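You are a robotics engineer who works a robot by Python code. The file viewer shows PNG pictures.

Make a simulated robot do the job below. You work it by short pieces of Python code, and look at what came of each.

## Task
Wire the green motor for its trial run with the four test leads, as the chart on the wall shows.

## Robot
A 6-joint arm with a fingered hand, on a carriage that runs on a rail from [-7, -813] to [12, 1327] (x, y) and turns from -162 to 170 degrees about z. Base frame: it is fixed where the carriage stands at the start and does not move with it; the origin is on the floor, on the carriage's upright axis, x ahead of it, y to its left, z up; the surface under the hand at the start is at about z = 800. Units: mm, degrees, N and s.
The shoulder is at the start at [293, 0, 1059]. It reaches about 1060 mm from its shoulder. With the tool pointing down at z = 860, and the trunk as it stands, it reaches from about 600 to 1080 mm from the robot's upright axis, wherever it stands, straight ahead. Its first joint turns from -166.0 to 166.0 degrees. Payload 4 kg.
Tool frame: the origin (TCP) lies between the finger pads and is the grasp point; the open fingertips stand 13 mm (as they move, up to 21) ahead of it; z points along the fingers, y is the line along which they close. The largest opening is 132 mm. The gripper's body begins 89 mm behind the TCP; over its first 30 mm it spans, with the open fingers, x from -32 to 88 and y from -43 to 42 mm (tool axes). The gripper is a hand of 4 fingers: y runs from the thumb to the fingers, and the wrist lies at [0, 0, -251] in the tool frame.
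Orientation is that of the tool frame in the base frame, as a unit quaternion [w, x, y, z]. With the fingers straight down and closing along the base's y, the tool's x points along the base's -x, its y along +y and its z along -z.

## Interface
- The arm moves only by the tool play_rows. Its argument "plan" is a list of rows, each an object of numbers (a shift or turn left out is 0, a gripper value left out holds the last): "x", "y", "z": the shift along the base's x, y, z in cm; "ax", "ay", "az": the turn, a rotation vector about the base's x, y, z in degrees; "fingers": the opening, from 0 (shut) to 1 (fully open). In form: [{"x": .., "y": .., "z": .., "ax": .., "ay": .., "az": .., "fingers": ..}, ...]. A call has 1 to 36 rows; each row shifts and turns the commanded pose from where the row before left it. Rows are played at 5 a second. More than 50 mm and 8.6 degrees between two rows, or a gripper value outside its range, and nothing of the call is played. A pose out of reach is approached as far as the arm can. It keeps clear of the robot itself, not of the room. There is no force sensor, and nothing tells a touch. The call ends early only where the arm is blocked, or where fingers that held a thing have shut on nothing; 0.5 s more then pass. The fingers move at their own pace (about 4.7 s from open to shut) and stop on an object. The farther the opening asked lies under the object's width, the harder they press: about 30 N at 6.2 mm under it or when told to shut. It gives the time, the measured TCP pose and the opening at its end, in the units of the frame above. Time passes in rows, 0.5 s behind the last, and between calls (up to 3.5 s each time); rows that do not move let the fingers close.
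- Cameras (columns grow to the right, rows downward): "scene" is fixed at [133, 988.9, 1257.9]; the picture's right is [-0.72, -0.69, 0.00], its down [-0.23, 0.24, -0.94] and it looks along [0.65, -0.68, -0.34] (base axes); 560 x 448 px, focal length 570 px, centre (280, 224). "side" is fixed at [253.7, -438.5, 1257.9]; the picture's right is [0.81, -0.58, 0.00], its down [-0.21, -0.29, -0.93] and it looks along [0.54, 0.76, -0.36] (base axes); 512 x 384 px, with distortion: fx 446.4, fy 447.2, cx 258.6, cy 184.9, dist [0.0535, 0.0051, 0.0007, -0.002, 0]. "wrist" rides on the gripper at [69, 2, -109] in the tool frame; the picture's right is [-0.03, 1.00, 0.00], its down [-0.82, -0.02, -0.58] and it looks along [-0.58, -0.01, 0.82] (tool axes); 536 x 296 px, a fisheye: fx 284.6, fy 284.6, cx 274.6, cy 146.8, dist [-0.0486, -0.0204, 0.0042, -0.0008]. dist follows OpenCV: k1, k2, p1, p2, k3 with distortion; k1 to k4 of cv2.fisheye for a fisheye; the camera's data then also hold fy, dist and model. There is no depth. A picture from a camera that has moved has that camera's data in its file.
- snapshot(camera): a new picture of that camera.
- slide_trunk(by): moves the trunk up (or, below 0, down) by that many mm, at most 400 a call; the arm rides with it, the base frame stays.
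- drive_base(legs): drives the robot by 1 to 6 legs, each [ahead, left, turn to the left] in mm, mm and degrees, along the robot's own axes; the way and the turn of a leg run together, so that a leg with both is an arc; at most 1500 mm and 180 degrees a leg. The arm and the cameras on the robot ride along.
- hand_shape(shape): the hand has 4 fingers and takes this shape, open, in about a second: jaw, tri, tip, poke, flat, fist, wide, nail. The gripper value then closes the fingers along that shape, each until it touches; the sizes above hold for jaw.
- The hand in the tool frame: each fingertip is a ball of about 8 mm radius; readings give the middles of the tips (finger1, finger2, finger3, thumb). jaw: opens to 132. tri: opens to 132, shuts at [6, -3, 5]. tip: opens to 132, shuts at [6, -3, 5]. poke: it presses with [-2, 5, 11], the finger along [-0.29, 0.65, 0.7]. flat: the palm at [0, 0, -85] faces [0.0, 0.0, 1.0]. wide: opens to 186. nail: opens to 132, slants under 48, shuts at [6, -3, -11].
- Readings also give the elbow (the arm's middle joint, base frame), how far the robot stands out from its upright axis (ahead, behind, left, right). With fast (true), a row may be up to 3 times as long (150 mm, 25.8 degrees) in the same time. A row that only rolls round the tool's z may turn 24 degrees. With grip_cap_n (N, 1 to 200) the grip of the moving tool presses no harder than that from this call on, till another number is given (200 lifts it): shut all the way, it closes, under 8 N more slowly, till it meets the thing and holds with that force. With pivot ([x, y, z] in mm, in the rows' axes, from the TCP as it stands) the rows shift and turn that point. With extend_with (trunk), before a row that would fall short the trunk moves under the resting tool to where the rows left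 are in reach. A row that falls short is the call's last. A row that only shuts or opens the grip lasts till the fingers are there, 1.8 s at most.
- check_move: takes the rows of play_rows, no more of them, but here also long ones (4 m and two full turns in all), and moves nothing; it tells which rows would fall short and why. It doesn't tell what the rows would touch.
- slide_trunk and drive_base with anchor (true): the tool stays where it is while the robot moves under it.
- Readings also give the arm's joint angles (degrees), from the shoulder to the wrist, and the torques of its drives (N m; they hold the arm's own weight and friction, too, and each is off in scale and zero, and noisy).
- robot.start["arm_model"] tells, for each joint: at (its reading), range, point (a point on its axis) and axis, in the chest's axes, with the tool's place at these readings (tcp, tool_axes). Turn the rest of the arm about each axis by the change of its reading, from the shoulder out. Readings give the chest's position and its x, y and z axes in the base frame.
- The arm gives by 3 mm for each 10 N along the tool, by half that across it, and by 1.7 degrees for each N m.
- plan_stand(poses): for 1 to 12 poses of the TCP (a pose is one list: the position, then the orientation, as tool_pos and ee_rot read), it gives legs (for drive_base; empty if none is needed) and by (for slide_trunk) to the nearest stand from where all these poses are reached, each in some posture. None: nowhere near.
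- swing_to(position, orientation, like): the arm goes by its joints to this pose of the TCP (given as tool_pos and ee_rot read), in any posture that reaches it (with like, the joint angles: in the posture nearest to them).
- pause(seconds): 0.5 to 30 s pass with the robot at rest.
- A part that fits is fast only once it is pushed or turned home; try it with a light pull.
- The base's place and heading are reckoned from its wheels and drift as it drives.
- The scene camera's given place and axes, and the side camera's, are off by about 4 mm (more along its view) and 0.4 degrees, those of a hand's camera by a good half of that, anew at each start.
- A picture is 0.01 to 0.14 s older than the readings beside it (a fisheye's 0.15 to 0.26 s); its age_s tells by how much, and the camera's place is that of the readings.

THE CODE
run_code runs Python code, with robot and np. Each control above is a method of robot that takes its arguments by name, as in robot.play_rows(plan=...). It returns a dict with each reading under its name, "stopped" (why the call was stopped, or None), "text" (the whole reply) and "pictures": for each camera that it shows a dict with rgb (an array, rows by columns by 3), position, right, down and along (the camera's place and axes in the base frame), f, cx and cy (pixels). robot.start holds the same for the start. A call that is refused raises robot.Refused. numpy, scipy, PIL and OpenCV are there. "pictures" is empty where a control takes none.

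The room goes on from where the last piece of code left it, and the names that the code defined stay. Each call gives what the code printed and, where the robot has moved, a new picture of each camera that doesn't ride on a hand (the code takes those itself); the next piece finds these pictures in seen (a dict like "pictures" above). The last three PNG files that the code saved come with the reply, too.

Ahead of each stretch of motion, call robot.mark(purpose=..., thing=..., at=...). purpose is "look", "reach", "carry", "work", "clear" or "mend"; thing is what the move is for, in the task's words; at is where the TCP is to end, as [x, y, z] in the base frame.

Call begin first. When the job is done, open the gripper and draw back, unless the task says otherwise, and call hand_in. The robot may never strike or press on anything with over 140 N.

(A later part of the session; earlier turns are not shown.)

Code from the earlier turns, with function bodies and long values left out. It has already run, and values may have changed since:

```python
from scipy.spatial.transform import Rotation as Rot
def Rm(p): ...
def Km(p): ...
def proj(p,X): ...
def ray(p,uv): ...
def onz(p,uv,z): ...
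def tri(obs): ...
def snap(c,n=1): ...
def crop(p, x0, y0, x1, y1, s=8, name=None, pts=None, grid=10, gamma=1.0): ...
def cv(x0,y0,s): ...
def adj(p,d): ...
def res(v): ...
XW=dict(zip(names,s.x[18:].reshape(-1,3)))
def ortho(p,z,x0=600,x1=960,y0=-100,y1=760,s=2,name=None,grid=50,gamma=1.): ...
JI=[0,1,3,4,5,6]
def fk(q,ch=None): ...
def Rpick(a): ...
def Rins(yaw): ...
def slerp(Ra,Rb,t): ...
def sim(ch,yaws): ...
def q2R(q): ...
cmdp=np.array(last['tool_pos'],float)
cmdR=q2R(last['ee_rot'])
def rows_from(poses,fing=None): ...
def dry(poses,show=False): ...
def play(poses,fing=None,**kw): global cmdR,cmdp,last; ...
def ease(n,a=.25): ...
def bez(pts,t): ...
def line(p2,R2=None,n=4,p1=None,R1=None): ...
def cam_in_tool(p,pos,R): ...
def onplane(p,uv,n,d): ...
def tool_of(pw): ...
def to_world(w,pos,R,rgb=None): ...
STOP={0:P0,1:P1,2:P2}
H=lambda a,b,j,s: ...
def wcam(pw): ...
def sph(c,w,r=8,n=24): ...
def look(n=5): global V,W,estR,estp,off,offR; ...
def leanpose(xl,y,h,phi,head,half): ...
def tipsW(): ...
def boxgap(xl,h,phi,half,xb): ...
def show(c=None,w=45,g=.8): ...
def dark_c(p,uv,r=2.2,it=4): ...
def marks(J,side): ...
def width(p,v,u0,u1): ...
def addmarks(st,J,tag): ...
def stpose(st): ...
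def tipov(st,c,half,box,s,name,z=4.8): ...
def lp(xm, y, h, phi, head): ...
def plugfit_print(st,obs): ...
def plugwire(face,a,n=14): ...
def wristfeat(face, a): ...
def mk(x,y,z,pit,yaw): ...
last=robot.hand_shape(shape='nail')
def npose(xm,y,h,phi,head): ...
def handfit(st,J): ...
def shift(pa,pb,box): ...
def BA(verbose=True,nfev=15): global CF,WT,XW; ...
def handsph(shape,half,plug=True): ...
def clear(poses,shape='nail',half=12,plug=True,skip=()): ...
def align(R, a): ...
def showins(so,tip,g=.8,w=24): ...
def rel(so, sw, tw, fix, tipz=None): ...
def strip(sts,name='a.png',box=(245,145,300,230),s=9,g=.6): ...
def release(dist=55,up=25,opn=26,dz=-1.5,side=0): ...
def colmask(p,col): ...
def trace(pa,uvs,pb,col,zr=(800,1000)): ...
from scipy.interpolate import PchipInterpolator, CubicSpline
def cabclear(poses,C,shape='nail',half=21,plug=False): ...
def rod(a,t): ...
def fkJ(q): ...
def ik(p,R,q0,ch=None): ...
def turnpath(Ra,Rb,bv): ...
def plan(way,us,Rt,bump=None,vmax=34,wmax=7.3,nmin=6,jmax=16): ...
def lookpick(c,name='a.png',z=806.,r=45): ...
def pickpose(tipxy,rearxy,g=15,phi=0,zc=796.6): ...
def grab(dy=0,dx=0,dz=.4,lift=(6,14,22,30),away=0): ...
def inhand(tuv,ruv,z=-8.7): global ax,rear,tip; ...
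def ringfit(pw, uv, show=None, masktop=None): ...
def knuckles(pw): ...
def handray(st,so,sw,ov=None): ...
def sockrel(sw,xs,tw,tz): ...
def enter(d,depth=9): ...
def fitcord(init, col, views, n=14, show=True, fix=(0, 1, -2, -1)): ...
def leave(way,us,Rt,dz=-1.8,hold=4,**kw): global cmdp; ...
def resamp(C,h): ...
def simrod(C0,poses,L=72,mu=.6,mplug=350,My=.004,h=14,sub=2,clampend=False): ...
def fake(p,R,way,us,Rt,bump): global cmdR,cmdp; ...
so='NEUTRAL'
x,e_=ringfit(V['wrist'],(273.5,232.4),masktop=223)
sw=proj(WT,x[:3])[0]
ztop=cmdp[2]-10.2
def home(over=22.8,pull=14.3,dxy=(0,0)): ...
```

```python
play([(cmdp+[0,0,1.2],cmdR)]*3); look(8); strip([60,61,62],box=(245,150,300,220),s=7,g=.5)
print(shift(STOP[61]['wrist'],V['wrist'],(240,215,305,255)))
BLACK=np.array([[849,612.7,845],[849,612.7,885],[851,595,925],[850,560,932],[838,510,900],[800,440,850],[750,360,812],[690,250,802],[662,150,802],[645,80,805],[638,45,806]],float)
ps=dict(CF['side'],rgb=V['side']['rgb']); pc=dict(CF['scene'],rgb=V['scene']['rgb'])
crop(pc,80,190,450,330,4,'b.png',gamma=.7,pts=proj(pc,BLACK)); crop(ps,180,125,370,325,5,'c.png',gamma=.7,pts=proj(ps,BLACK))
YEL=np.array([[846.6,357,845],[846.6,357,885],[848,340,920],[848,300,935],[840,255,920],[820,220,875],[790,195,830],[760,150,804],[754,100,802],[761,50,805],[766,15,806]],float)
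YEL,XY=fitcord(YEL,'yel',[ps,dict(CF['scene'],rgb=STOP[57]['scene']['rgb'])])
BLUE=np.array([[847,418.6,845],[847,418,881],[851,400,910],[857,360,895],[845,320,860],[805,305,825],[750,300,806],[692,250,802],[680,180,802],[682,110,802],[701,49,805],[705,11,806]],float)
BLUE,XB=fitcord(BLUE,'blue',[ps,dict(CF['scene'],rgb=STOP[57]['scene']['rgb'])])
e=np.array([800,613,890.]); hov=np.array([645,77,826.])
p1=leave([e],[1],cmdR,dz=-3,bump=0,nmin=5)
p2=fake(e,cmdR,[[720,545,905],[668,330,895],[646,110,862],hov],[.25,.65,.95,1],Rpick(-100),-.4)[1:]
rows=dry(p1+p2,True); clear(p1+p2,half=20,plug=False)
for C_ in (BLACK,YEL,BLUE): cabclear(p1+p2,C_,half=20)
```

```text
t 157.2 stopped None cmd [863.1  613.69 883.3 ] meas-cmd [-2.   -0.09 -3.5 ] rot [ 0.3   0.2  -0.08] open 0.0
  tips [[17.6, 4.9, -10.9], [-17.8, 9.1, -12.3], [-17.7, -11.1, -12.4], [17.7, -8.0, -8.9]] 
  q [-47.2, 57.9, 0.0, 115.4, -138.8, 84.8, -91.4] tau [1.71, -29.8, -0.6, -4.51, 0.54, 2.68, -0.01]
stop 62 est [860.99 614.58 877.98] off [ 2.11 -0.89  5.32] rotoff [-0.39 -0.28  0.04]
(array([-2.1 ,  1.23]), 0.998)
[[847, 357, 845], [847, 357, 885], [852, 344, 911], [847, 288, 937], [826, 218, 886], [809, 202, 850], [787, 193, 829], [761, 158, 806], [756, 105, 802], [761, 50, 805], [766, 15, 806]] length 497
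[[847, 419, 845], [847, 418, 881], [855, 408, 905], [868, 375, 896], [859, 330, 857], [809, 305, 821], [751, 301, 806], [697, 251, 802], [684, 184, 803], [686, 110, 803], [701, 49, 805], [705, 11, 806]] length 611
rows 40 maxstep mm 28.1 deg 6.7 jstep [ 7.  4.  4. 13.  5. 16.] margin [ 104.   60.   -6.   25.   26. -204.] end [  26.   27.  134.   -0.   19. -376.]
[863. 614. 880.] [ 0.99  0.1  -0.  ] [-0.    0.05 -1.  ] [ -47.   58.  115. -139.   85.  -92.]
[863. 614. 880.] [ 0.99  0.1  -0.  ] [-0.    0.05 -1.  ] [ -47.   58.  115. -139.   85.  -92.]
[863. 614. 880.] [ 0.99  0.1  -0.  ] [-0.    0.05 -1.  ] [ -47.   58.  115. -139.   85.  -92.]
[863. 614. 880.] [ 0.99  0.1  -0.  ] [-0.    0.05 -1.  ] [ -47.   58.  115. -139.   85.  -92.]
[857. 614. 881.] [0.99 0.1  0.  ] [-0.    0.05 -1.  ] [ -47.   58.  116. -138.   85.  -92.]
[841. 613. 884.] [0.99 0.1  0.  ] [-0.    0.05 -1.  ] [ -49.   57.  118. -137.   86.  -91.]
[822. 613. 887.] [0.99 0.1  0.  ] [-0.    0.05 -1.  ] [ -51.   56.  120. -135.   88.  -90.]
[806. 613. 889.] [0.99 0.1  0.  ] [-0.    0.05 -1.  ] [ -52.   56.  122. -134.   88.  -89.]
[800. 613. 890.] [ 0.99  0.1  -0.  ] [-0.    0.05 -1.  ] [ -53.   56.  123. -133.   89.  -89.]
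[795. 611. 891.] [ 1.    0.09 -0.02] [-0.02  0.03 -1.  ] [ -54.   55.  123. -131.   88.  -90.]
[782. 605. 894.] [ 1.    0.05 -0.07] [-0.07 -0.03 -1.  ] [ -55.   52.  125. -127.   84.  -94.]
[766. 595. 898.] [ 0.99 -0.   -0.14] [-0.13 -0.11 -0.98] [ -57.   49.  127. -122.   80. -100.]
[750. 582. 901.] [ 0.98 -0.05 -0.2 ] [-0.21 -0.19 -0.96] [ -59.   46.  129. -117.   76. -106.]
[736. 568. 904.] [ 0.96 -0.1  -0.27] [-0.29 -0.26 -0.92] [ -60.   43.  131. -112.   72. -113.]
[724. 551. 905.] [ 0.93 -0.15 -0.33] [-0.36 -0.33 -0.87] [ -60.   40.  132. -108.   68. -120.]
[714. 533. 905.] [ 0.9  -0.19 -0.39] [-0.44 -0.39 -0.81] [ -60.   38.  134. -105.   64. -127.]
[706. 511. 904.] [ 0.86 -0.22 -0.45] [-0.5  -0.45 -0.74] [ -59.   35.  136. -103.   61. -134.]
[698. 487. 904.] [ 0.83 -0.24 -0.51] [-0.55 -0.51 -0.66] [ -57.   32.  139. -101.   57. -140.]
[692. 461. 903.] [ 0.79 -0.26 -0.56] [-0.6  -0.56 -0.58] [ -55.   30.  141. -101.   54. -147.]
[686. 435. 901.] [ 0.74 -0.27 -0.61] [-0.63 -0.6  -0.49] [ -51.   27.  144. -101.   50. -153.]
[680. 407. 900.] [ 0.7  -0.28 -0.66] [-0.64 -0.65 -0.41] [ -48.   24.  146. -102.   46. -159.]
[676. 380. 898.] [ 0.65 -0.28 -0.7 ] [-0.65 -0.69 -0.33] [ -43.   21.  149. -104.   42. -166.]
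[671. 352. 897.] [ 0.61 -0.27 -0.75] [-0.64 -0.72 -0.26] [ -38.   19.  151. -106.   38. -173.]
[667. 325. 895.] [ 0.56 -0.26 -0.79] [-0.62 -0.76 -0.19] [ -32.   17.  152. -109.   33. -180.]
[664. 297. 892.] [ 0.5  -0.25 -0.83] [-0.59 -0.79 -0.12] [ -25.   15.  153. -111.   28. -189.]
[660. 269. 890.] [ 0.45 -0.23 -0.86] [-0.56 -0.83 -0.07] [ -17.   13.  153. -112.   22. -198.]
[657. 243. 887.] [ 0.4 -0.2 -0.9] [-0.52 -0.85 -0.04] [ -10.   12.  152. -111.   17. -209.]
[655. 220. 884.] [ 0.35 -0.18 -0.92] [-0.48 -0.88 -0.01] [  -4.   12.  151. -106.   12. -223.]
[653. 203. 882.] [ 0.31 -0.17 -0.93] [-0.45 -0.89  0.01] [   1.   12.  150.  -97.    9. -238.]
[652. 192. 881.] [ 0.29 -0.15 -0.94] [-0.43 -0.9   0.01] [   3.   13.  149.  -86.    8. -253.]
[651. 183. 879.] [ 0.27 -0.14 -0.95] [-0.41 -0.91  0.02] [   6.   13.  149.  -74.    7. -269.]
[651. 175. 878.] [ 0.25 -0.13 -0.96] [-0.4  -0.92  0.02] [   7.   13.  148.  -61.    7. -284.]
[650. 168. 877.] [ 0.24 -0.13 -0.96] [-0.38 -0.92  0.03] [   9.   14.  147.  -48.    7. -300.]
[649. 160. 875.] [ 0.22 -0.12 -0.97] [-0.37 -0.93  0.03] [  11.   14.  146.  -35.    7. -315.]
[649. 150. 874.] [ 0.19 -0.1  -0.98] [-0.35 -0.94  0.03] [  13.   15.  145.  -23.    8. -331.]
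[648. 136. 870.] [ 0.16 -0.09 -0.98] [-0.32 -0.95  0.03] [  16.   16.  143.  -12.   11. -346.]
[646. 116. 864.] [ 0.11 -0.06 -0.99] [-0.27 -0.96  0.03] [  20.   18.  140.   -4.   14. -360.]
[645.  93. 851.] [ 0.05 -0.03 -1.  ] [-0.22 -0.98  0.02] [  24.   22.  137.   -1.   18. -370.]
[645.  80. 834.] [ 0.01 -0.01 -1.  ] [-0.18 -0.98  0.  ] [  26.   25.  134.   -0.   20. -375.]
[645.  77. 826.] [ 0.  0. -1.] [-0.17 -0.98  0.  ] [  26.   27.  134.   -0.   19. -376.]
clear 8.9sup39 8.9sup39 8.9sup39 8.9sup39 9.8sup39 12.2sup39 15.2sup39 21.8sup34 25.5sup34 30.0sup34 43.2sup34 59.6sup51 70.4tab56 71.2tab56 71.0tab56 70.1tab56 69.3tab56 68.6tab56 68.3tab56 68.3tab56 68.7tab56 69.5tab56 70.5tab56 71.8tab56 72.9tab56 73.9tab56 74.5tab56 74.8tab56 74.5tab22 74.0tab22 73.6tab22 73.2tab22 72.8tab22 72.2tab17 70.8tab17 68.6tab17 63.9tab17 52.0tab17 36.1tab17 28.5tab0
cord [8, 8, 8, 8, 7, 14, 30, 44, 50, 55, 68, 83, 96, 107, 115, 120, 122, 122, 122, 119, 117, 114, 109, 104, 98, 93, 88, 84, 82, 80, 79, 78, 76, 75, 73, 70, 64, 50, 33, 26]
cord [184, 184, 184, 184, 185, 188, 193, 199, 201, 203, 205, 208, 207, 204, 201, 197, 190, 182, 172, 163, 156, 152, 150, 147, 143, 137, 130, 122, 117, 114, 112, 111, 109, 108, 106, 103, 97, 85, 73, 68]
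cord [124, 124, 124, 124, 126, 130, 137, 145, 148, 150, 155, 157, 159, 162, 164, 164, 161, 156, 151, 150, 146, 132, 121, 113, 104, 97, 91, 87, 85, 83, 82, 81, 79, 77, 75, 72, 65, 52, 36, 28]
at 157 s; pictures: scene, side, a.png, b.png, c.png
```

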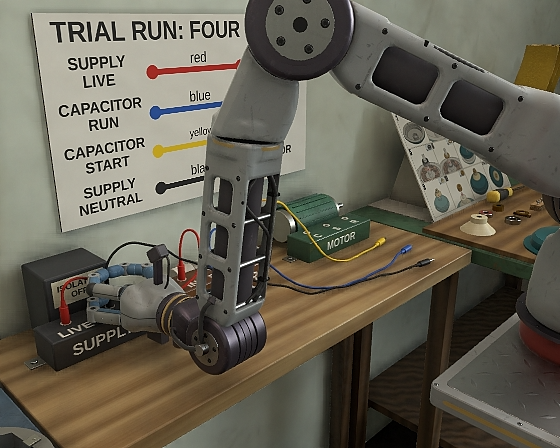

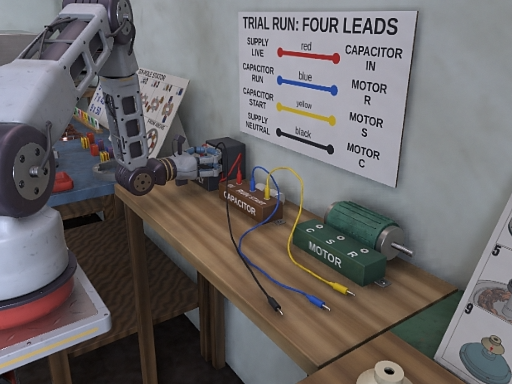

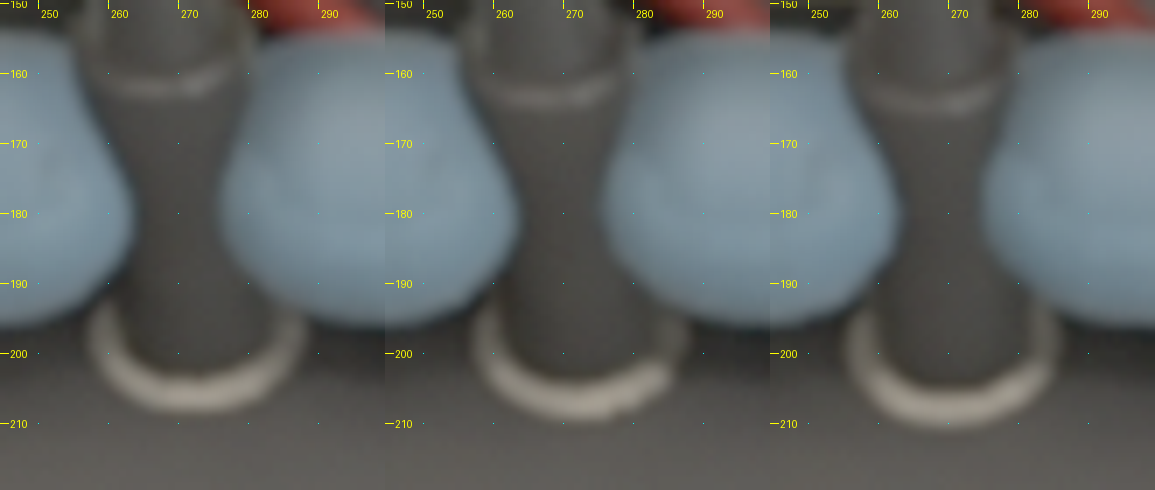

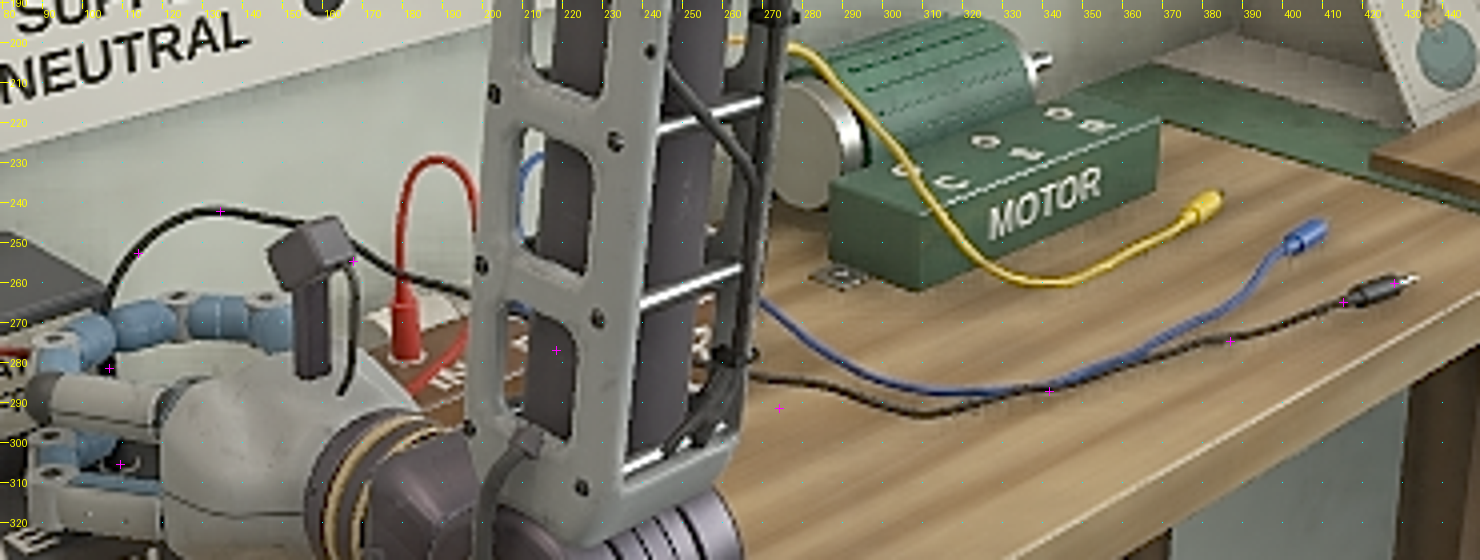

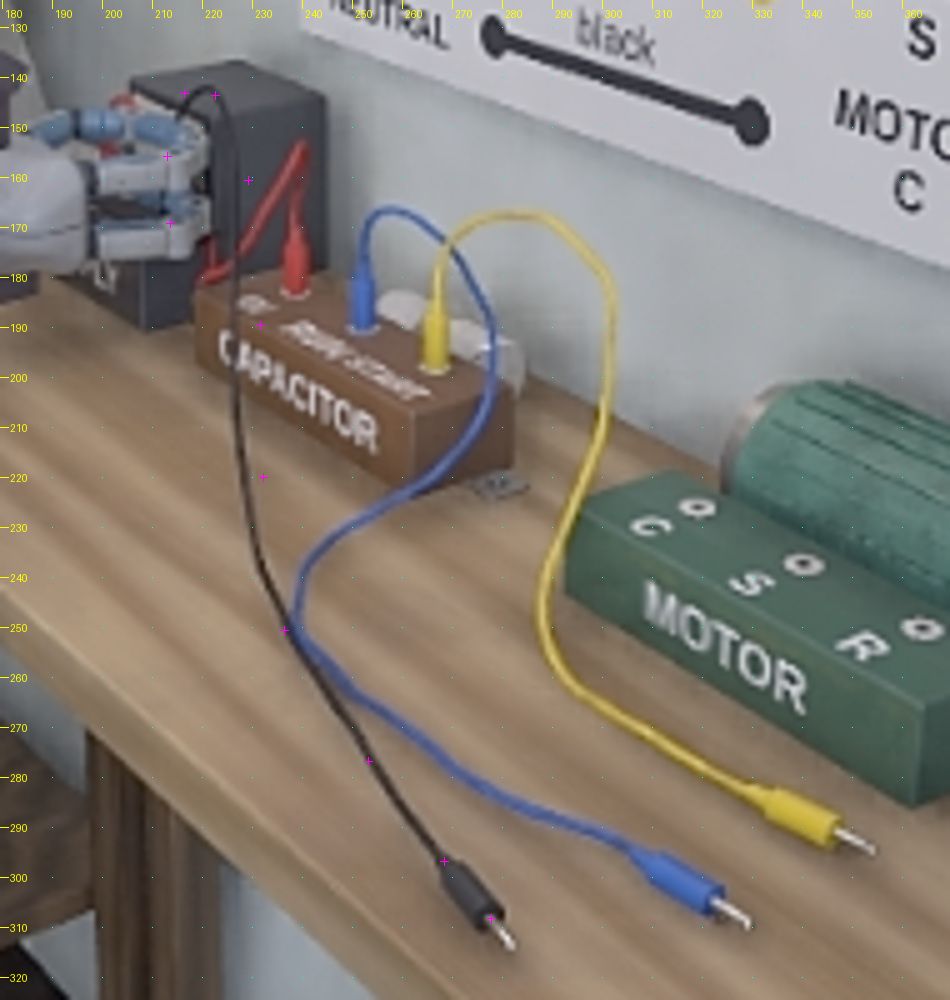

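```python
def ikp(p,qw,q):
    q=np.r_[q[:3],qw].astype(float)
    for _ in range(40):
        a,R,J=fkJ(q); e=p-a
        if np.linalg.norm(e)<.02: break
        d=np.degrees(np.linalg.solve(J[:3,:3],e)); q[:3]+=d*min(1,10/np.abs(d).max())
    return q,R
def planq(p0,R0,way,us,Rt,qg,vmax=36,wmax=8.2,jmax=16):
    qa,_=ik(p0,R0,np.array(last['joint angles'])[JI]); qb,_=ik(np.array(way[-1],float),Rt,qg)
    P=np.array([p0]+[np.array(w,float) for w in way]); U=np.array([np.zeros(3)]+[np.ones(3)*u for u in us])
    s=np.r_[0,np.cumsum(np.sqrt(np.linalg.norm(np.diff(P,axis=0),axis=1)))]; s/=s[-1]; fp=PchipInterpolator(s,P); fu=PchipInterpolator(s,U)
    def run(ts):
        q=qa; qs=[];Rs=[]
        for t in ts: q,R=ikp(fp(t),qa[3:]+(qb-qa)[3:]*fu(t),q); qs.append(q); Rs.append(R)
        return fp(ts),np.array(qs),np.array(Rs)
    ts=np.linspace(0,1,241); Ps,qs,Rs=run(ts); r=Rot.from_matrix(Rs); dw=np.degrees((r[1:]*r[:-1].inv()).magnitude())
    c=np.r_[0,np.cumsum(((np.linalg.norm(np.diff(Ps,axis=0),axis=1)/vmax)**6+(dw/wmax)**6+(np.abs(np.diff(qs,axis=0)).max(1)/jmax)**6)**(1/6)+1e-6)]
    n=int(np.ceil(c[-1]+2.5)); tt=np.interp(ease(n,2.5/n)*c[-1],c,ts); Ps,qs,Rs=run(tt); out=list(zip(Ps,Rs)); out[-1]=(P[-1],Rt); print('turn',dw.sum()); return out
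p2=planq(e,cmdR,[[730,550,905],[680,330,890],[648,112,858],hov],[(.22,.3,.05),(.62,.72,.5),(.94,.96,.93),1],Rpick(-100),[26,27,134,0,19,-16])
rows=dry(p1+p2,True); clear(p1+p2,half=20,plug=False); print(len(p2))
for C_ in (BLACK,YEL,BLUE): cabclear(p1+p2,C_,half=20)
```

```text
turn 283.3579340482237
rows 47 maxstep mm 25.2 deg 7.9 jstep [3. 4. 2. 7. 5. 2.] margin [104.  60.  11.  25.  26.  80.] end [ 26.  27. 134.  -0.  19. -16.]
[863. 614. 880.] [ 0.99  0.1  -0.  ] [-0.    0.05 -1.  ] [ -47.   58.  115. -139.   85.  -92.]
[863. 614. 880.] [ 0.99  0.1  -0.  ] [-0.    0.05 -1.  ] [ -47.   58.  115. -139.   85.  -92.]
[863. 614. 880.] [ 0.99  0.1  -0.  ] [-0.    0.05 -1.  ] [ -47.   58.  115. -139.   85.  -92.]
[863. 614. 880.] [ 0.99  0.1  -0.  ] [-0.    0.05 -1.  ] [ -47.   58.  115. -139.   85.  -92.]
[857. 614. 881.] [0.99 0.1  0.  ] [-0.    0.05 -1.  ] [ -47.   58.  116. -138.   85.  -92.]
[841. 613. 884.] [0.99 0.1  0.  ] [-0.    0.05 -1.  ] [ -49.   57.  118. -137.   86.  -91.]
[822. 613. 887.] [0.99 0.1  0.  ] [-0.    0.05 -1.  ] [ -51.   56.  120. -135.   88.  -90.]
[806. 613. 889.] [0.99 0.1  0.  ] [-0.    0.05 -1.  ] [ -52.   56.  122. -134.   88.  -89.]
[800. 613. 890.] [ 0.99  0.1  -0.  ] [-0.    0.05 -1.  ] [ -53.   56.  123. -133.   89.  -89.]
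[792. 610. 892.] [ 1.    0.08 -0.03] [-0.04  0.05 -1.  ] [ -54.   54.  124. -130.   87.  -89.]
[774. 599. 897.] [ 0.99  0.02 -0.11] [-0.11  0.08 -0.99] [ -57.   51.  126. -124.   82.  -88.]
[755. 583. 902.] [ 0.98 -0.06 -0.19] [-0.18  0.15 -0.97] [ -59.   47.  128. -117.   77.  -87.]
[740. 566. 904.] [ 0.95 -0.14 -0.27] [-0.23  0.23 -0.95] [ -60.   43.  129. -110.   72.  -86.]
[730. 550. 905.] [ 0.92 -0.21 -0.33] [-0.26  0.32 -0.91] [ -60.   41.  130. -104.   68.  -85.]
[723. 534. 905.] [ 0.88 -0.27 -0.4 ] [-0.26  0.42 -0.87] [-60.  39. 130. -98.  65. -83.]
[717. 517. 904.] [ 0.83 -0.32 -0.45] [-0.24  0.52 -0.82] [-59.  37. 130. -93.  62. -81.]
[712. 501. 903.] [ 0.79 -0.36 -0.5 ] [-0.21  0.61 -0.77] [-57.  35. 130. -89.  59. -79.]
[708. 485. 902.] [ 0.74 -0.4  -0.55] [-0.15  0.69 -0.71] [-56.  33. 131. -85.  57. -77.]
[705. 469. 901.] [ 0.68 -0.43 -0.59] [-0.08  0.76 -0.65] [-54.  32. 131. -81.  55. -74.]
[702. 454. 900.] [ 0.63 -0.45 -0.63] [ 0.    0.81 -0.58] [-52.  30. 131. -78.  53. -72.]
[699. 438. 899.] [ 0.58 -0.47 -0.67] [ 0.09  0.85 -0.52] [-50.  29. 132. -74.  51. -69.]
[696. 423. 898.] [ 0.52 -0.48 -0.7 ] [ 0.19  0.87 -0.45] [-48.  28. 132. -71.  49. -67.]
[693. 408. 897.] [ 0.47 -0.49 -0.74] [ 0.3   0.87 -0.39] [-45.  27. 132. -67.  47. -65.]
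[691. 394. 896.] [ 0.41 -0.49 -0.77] [ 0.4   0.85 -0.33] [-43.  26. 132. -64.  45. -62.]
[688. 379. 894.] [ 0.36 -0.49 -0.79] [ 0.51  0.82 -0.27] [-40.  25. 133. -61.  44. -60.]
[686. 365. 893.] [ 0.31 -0.48 -0.82] [ 0.6   0.77 -0.22] [-37.  24. 133. -58.  42. -58.]
[684. 350. 892.] [ 0.27 -0.47 -0.84] [ 0.7   0.7  -0.16] [-34.  23. 133. -55.  41. -55.]
[681. 336. 891.] [ 0.22 -0.45 -0.87] [ 0.78  0.61 -0.12] [-31.  22. 134. -52.  39. -53.]
[679. 322. 889.] [ 0.18 -0.43 -0.88] [ 0.85  0.51 -0.08] [-28.  22. 134. -49.  38. -51.]
[676. 308. 888.] [ 0.14 -0.41 -0.9 ] [ 0.91  0.4  -0.04] [-25.  21. 134. -46.  37. -49.]
[674. 293. 887.] [ 0.11 -0.38 -0.92] [ 0.96  0.28 -0.01] [-22.  20. 135. -43.  36. -47.]
[671. 279. 885.] [ 0.08 -0.36 -0.93] [0.99 0.16 0.02] [-19.  20. 135. -40.  34. -45.]
[669. 265. 884.] [ 0.05 -0.33 -0.94] [1.   0.03 0.04] [-15.  20. 135. -37.  33. -43.]
[667. 250. 882.] [ 0.03 -0.3  -0.95] [ 0.99 -0.1   0.06] [-12.  19. 136. -34.  32. -41.]
[665. 236. 881.] [ 0.01 -0.27 -0.96] [ 0.97 -0.24  0.08] [ -9.  19. 136. -32.  31. -39.]
[663. 221. 879.] [-0.01 -0.24 -0.97] [ 0.93 -0.36  0.09] [ -5.  19. 136. -29.  30. -37.]
[660. 207. 877.] [-0.02 -0.21 -0.98] [ 0.87 -0.49  0.09] [ -2.  19. 136. -26.  29. -35.]
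[658. 193. 875.] [-0.02 -0.19 -0.98] [ 0.79 -0.6   0.1 ] [  1.  19. 136. -24.  28. -33.]
[656. 178. 873.] [-0.02 -0.16 -0.99] [ 0.71 -0.7   0.1 ] [  5.  19. 136. -21.  27. -31.]
[654. 164. 871.] [-0.02 -0.13 -0.99] [ 0.6  -0.79  0.09] [  8.  19. 136. -18.  26. -28.]
[652. 149. 868.] [-0.02 -0.11 -0.99] [ 0.49 -0.87  0.09] [ 11.  20. 136. -15.  25. -26.]
[651. 135. 865.] [-0.01 -0.09 -1.  ] [ 0.37 -0.93  0.08] [ 14.  20. 136. -13.  24. -24.]
[649. 120. 861.] [-0.01 -0.07 -1.  ] [ 0.24 -0.97  0.06] [ 17.  21. 136. -10.  23. -22.]
[647. 106. 855.] [ 0.   -0.05 -1.  ] [ 0.11 -0.99  0.05] [ 20.  22. 136.  -7.  22. -20.]
[646.  92. 846.] [ 0.01 -0.03 -1.  ] [-0.03 -1.    0.03] [ 23.  23. 135.  -4.  21. -18.]
[645.  81. 833.] [ 0.   -0.01 -1.  ] [-0.13 -0.99  0.01] [ 25.  26. 134.  -1.  20. -17.]
[645.  77. 826.] [ 0.  0. -1.] [-0.17 -0.98  0.  ] [ 26.  27. 134.  -0.  19. -16.]
clear 8.9sup39 8.9sup39 8.9sup39 8.9sup39 9.8sup39 12.2sup39 15.2sup39 21.8sup34 25.5sup34 32.7sup34 52.2sup34 72.9tab39 74.9tab39 75.2tab39 74.5tab39 73.4tab39 72.4tab39 71.6tab39 70.9tab39 70.5tab39 70.3tab39 70.4tab39 70.7tab39 71.1tab39 71.8tab39 72.5tab39 73.3tab39 74.2tab39 75.0tab39 75.9tab39 76.6tab39 76.6tab5 76.3tab5 76.0tab5 75.7tab5 75.0tab0 73.9tab0 72.6tab0 71.2tab0 69.6tab0 67.7tab0 65.2tab0 62.0tab0 56.8tab0 47.5tab17 35.5tab17 28.5tab0
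38
cord [8, 8, 8, 8, 7, 14, 30, 44, 50, 58, 76, 91, 102, 109, 110, 109, 108, 108, 103, 99, 96, 95, 95, 94, 95, 96, 94, 90, 86, 83, 80, 78, 77, 75, 74, 74, 73, 72, 69, 66, 64, 61, 58, 53, 44, 32, 26]
cord [184, 184, 184, 184, 185, 188, 193, 199, 201, 203, 207, 205, 202, 198, 195, 192, 186, 180, 169, 160, 149, 141, 136, 127, 122, 120, 122, 124, 125, 127, 128, 129, 126, 122, 120, 112, 105, 97, 93, 90, 89, 89, 88, 86, 81, 73, 68]
cord [124, 124, 124, 124, 126, 130, 137, 145, 148, 152, 156, 157, 158, 160, 159, 157, 153, 145, 139, 132, 128, 122, 118, 118, 121, 123, 114, 106, 100, 96, 89, 84, 80, 77, 75, 74, 72, 71, 69, 67, 65, 63, 60, 55, 46, 35, 28]
at 157 s; pictures: none, as the robot has not moved
```

```python
p2=planq(e,cmdR,[[730,550,905],[680,330,890],[648,112,858],hov],[(.22,.3,.05),(.62,.72,.5),(.94,.96,.93),1],Rpick(-100),[26,27,134,0,19,-16],vmax=40,wmax=12)
rows=dry(p1+p2); r=robot.check_move(plan=rows[:36]); print(r['text'],len(rows))
if 'every row' in r['text']:
    robot.mark(purpose='clear',thing='black plug in SUPPLY NEUTRAL',at=e.tolist())
    play(p1,22/132); look(3); crop(V['wrist'],0,0,536,296,2,'b.png',grid=0,gamma=.8)
    robot.mark(purpose='reach',thing='right plug of the black test lead',at=[645.,77.,797.])
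    play(p2+[p2[-1]]*2,grip_cap_n=5,fast=True); look(6); lookpick([650,70]); crop(V['scene'],20,180,450,380,3,'c.png',gamma=.8,grid=0)
```

```text
turn 283.3579340482237
rows 36 maxstep mm 32.2 deg 11.4 jstep [ 5.  5.  3. 10.  7.  4.] margin [104.  60.  11.  25.  26.  80.] end [ 26.  27. 134.  -0.  19. -16.]
every row is in reach
fingertips at the last pose, as now bent (base frame): [[652.0, 93.0, 836.0], [649.0, 57.0, 837.0], [629.0, 61.0, 837.0], [639.0, 96.0, 834.0]] 36
t 159.4 stopped None cmd [800. 613. 890.] meas-cmd [-2.5 -0.6 -2.1] rot [0.3  0.2  0.08] open 22.4
  tips [[17.9, 18.8, -9.9], [-17.8, 19.9, -10.8], [-18.1, -18.3, -10.5], [17.8, -18.9, -10.8]] 
  q [-53.4, 55.9, 0.0, 122.8, -132.8, 88.9, -87.9] tau [-0.17, -24.84, -1.19, -2.85, 0.08, 1.22, -0.07]
stop 63 est [797.86 613.57 887.18] off [ 2.14 -0.57  2.82] rotoff [-0.37 -0.38  0.03]
t 165.5 stopped None cmd [645.  77. 826.] meas-cmd [-3.9 -0.9 -1.4] rot [-0.07  0.09 -0.14] open 22.2
  tips [[17.9, 18.8, -9.9], [-17.8, 19.9, -10.8], [-18.1, -18.3, -10.5], [17.8, -18.9, -10.8]] 
  q [26.1, 27.0, 0.0, 134.3, 0.0, 18.9, -16.1] tau [0.15, -18.68, -0.31, -3.86, -0.03, -0.07, -0.1]
stop 64 est [639.85  76.48 823.47] off [5.15 0.52 2.53] rotoff [-0.03  0.01  0.29]
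ortho: x= 695 -Y/10, y= 130 -X/10
at 165 s; pictures: scene, side, b.png, a.png, c.png
```

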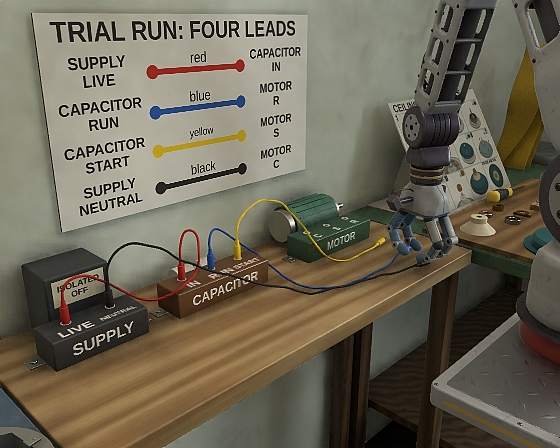

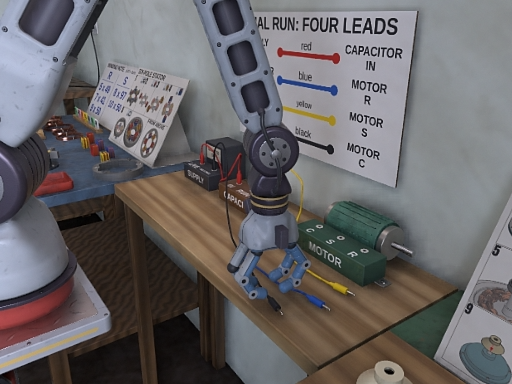

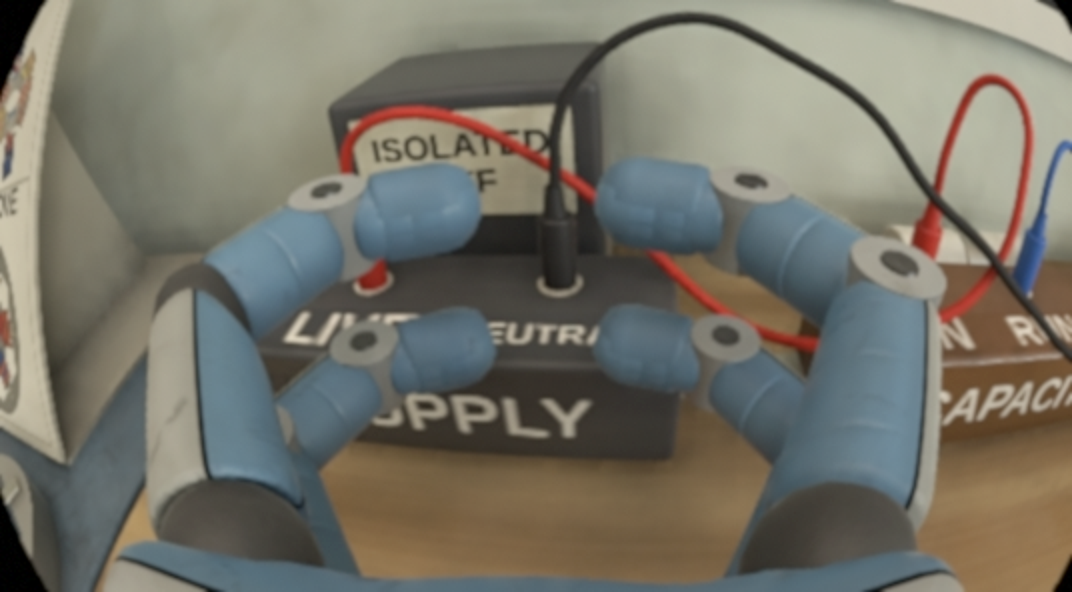

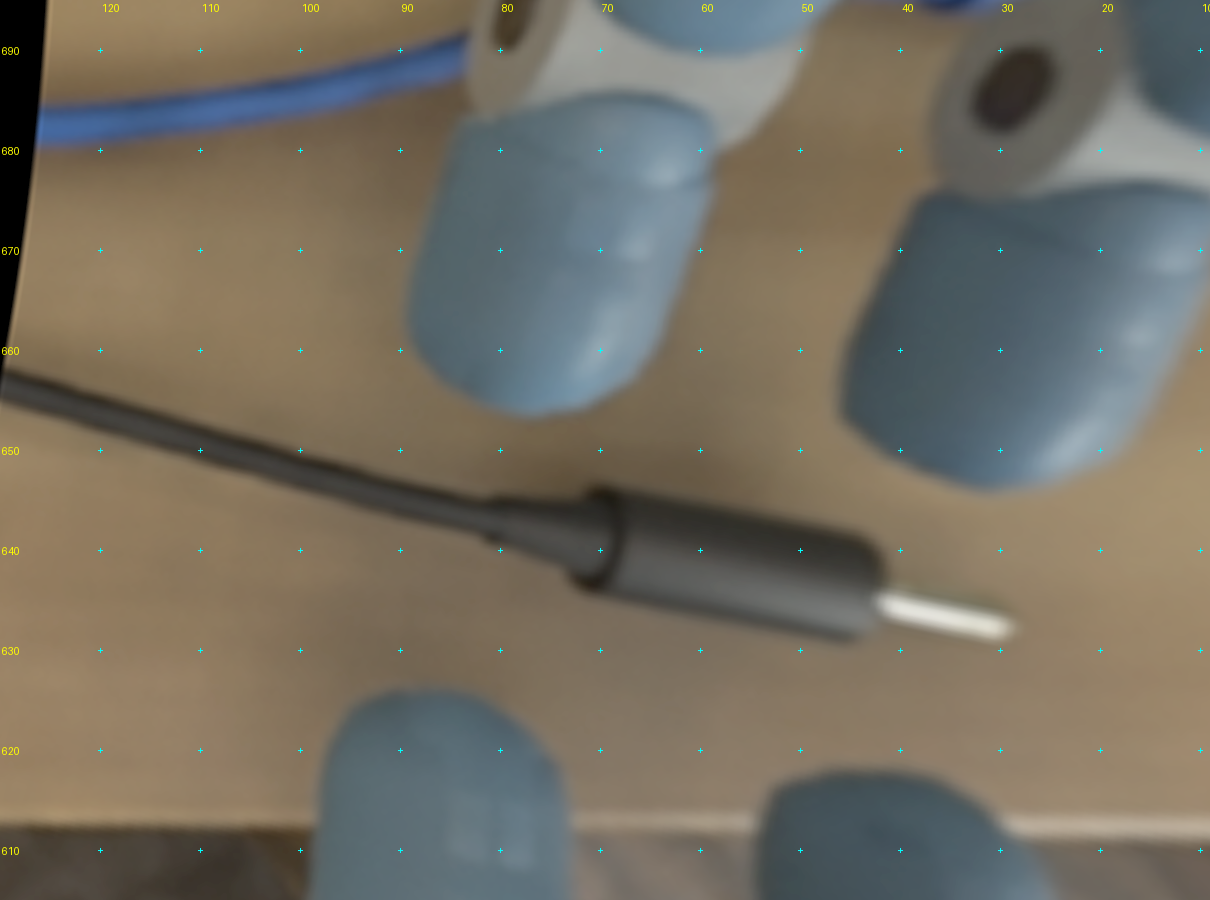

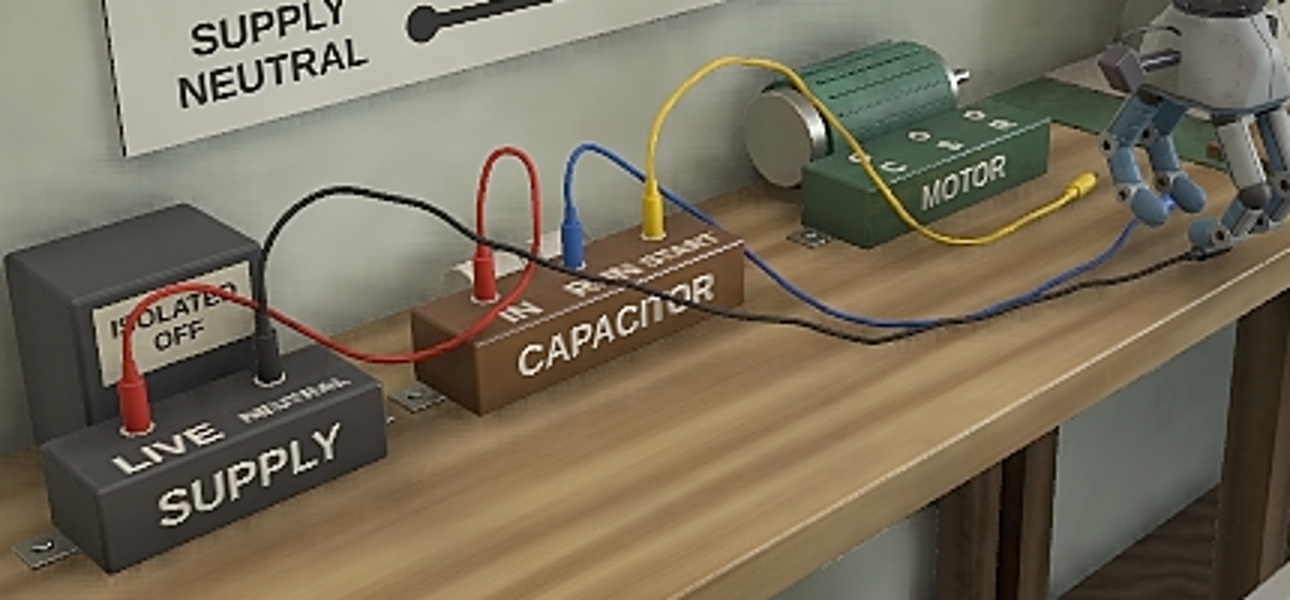

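```python
p,R=pickpose((632.1,28.6),(641.1,69.8),15,zc=796.8); p=p+[-.7,0,0]
poses=plan([p+[0,0,16],p],[1,1],R,0,vmax=9); dry(poses)
robot.mark(purpose='reach',thing='right plug of the black test lead',at=p.tolist())
play(poses+[poses[-1]]*2); look(6); show(g=.7)
```

```text
len 42.171554393927664 head -102.32249663755256 tcp [642.61  76.7  796.8 ]
rows 6 maxstep mm 7.4 deg 1.1 jstep [0. 1. 1. 0. 1. 1.] margin [138.  87.  13. 164.  96. 156.] end [ 26.  31. 134.  -0.  15. -14.]
t 167.3 stopped None cmd [647.06  77.22 796.8 ] meas-cmd [-0.96 -0.92 -0.5 ] rot [ 0.11  0.06 -0.15] open 22.2
  tips [[17.9, 18.8, -9.9], [-17.5, 18.3, -11.6], [-18.1, -18.3, -10.5], [17.8, -18.9, -10.8]] 
  q [25.7, 31.2, 0.0, 133.6, -0.1, 15.3, -13.6] tau [0.19, -19.01, -0.49, -3.19, 0.11, 0.09, -0.07]
stop 65 est [645.26  77.54 795.54] off [ 1.8  -0.32  1.26] rotoff [-0.1  -0.1   0.25]
at 167 s; pictures: scene, side, a.png, b.png, c.png
```

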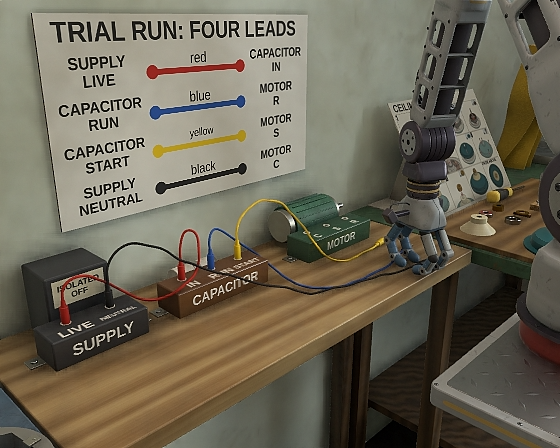

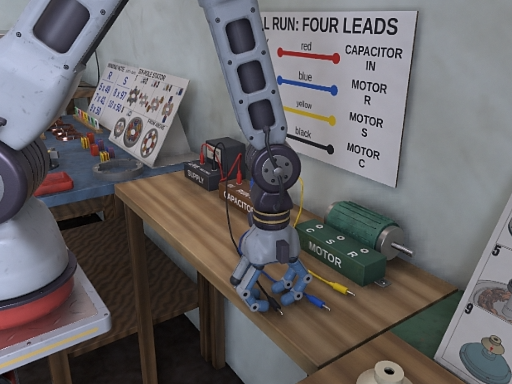

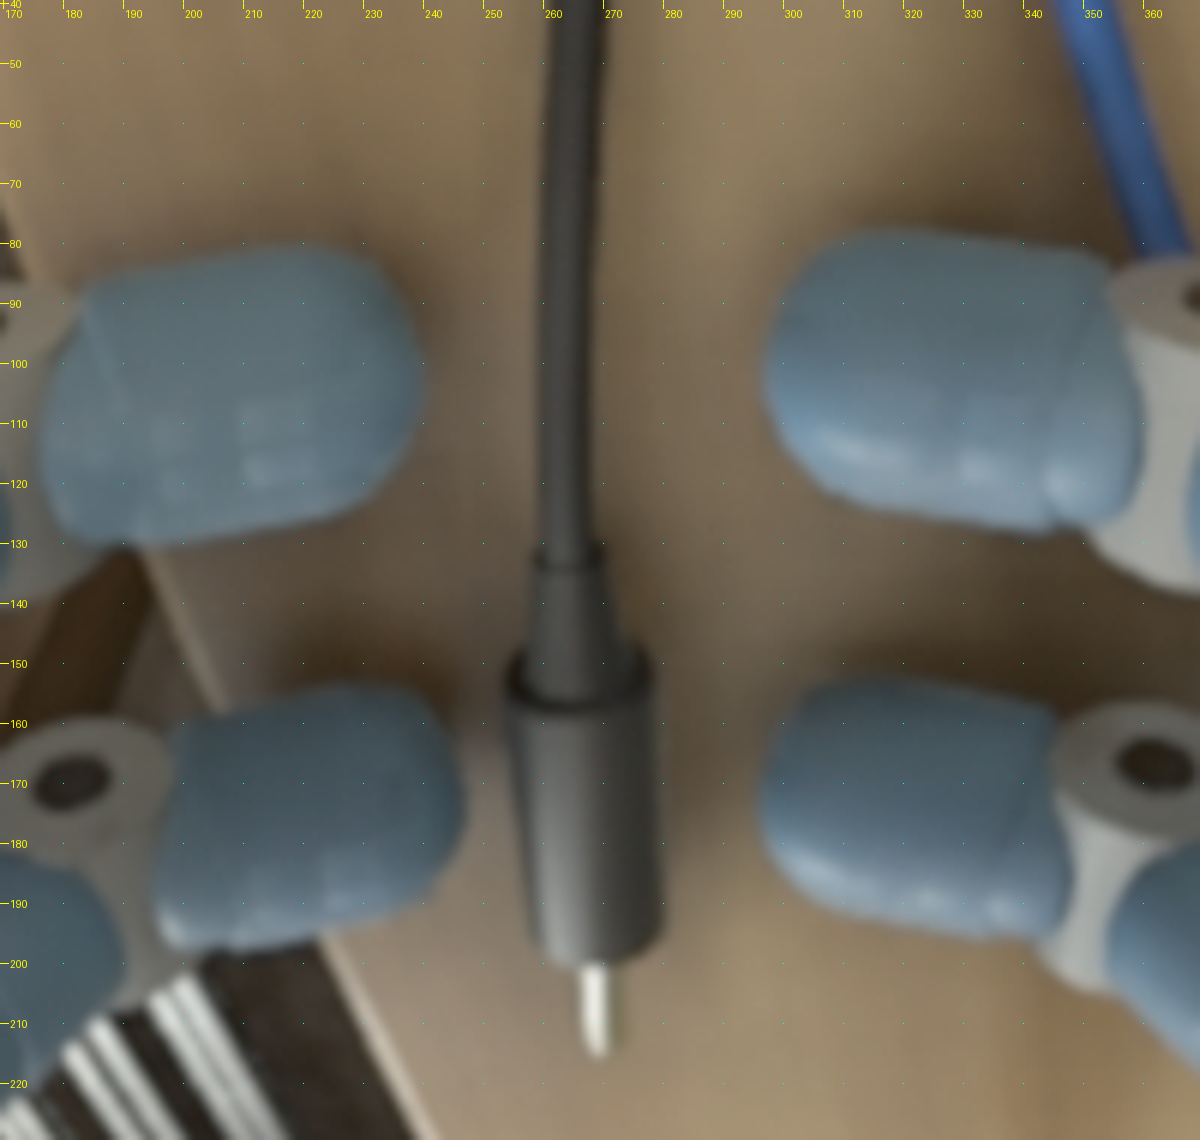

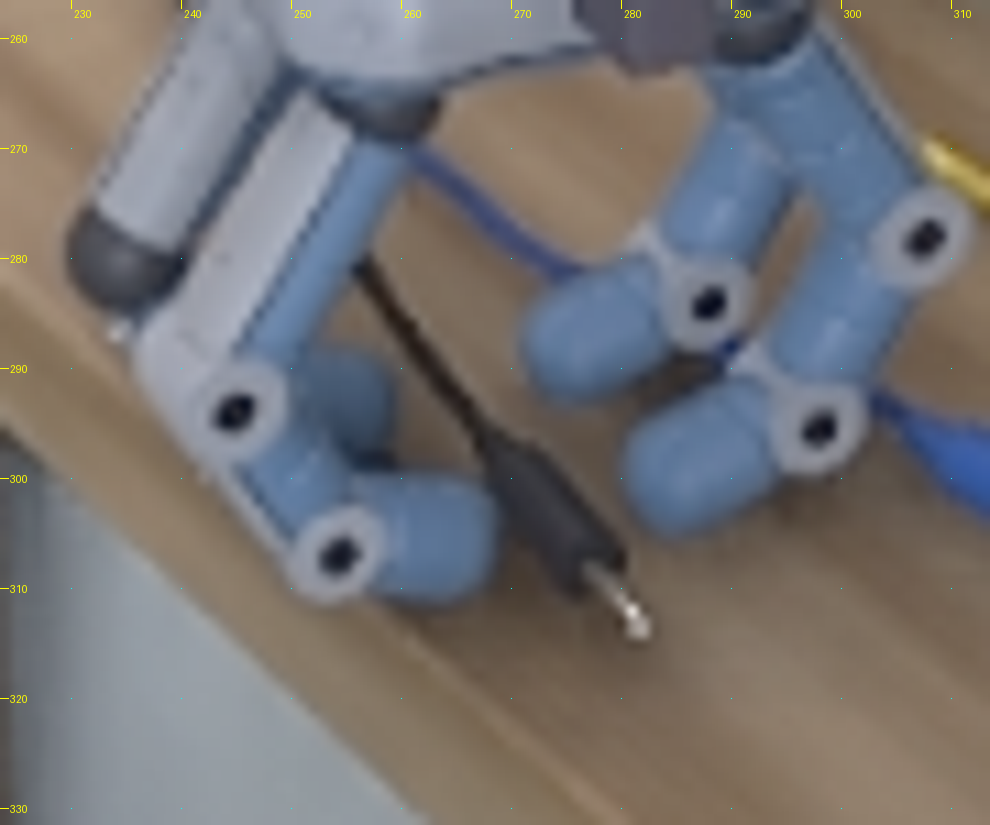

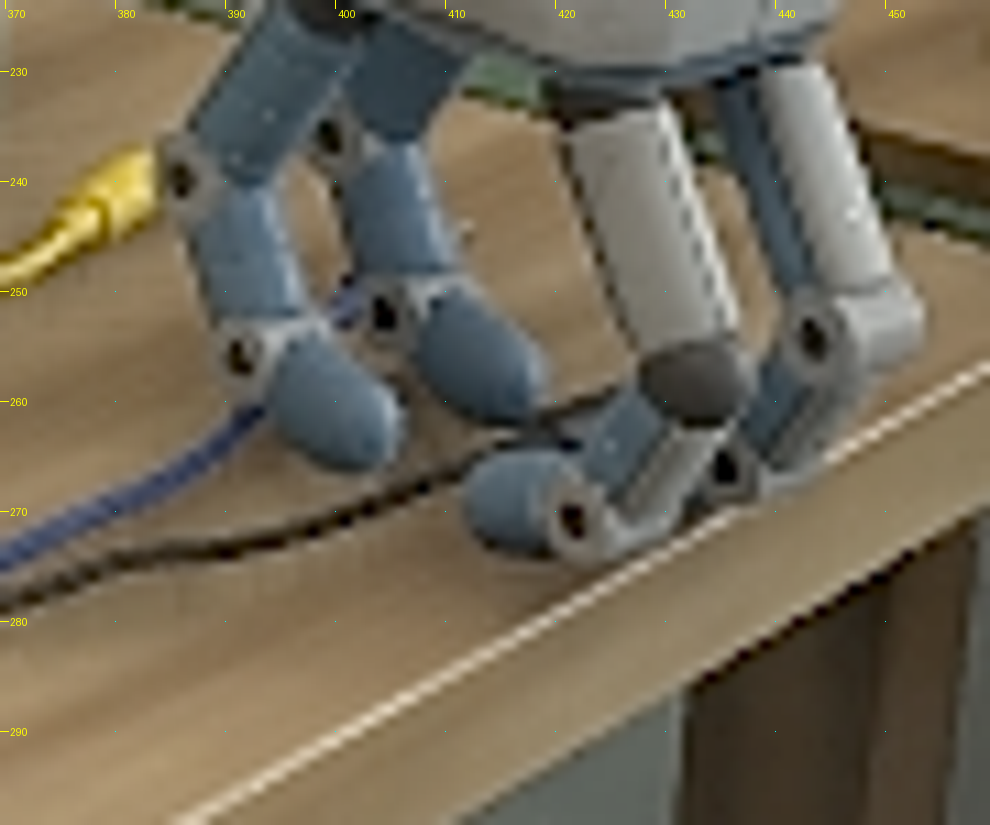

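```python
so='C'
robot.mark(purpose='carry',thing='right plug of the black test lead, to MOTOR C',at=[float(v) for v in XW[so]+[11,0,61]])
poses=grab(-1.7,1.2,dz=0.1); play(poses+[poses[-1]],0.0,grip_cap_n=5); look(6); show(g=.7)
```

```text
t 170.0 stopped None cmd [645.65  78.75 826.9 ] meas-cmd [-2.35 -1.75 -3.  ] rot [ 0.11  0.06 -0.15] open 2.0
  tips [[18.0, 7.7, -9.8], [-17.8, 11.5, -11.3], [-17.8, -11.2, -10.6], [17.7, -8.2, -12.3]] 
  q [25.8, 27.0, 0.0, 134.0, 0.0, 19.1, -13.7] tau [-0.31, -18.53, -0.39, -3.61, 0.08, 0.15, 0.04]
stop 66 est [642.86  77.42 824.51] off [2.79 1.33 2.38] rotoff [0.01 0.1  0.23]
at 170 s; pictures: scene, side, a.png, b.png, c.png
```

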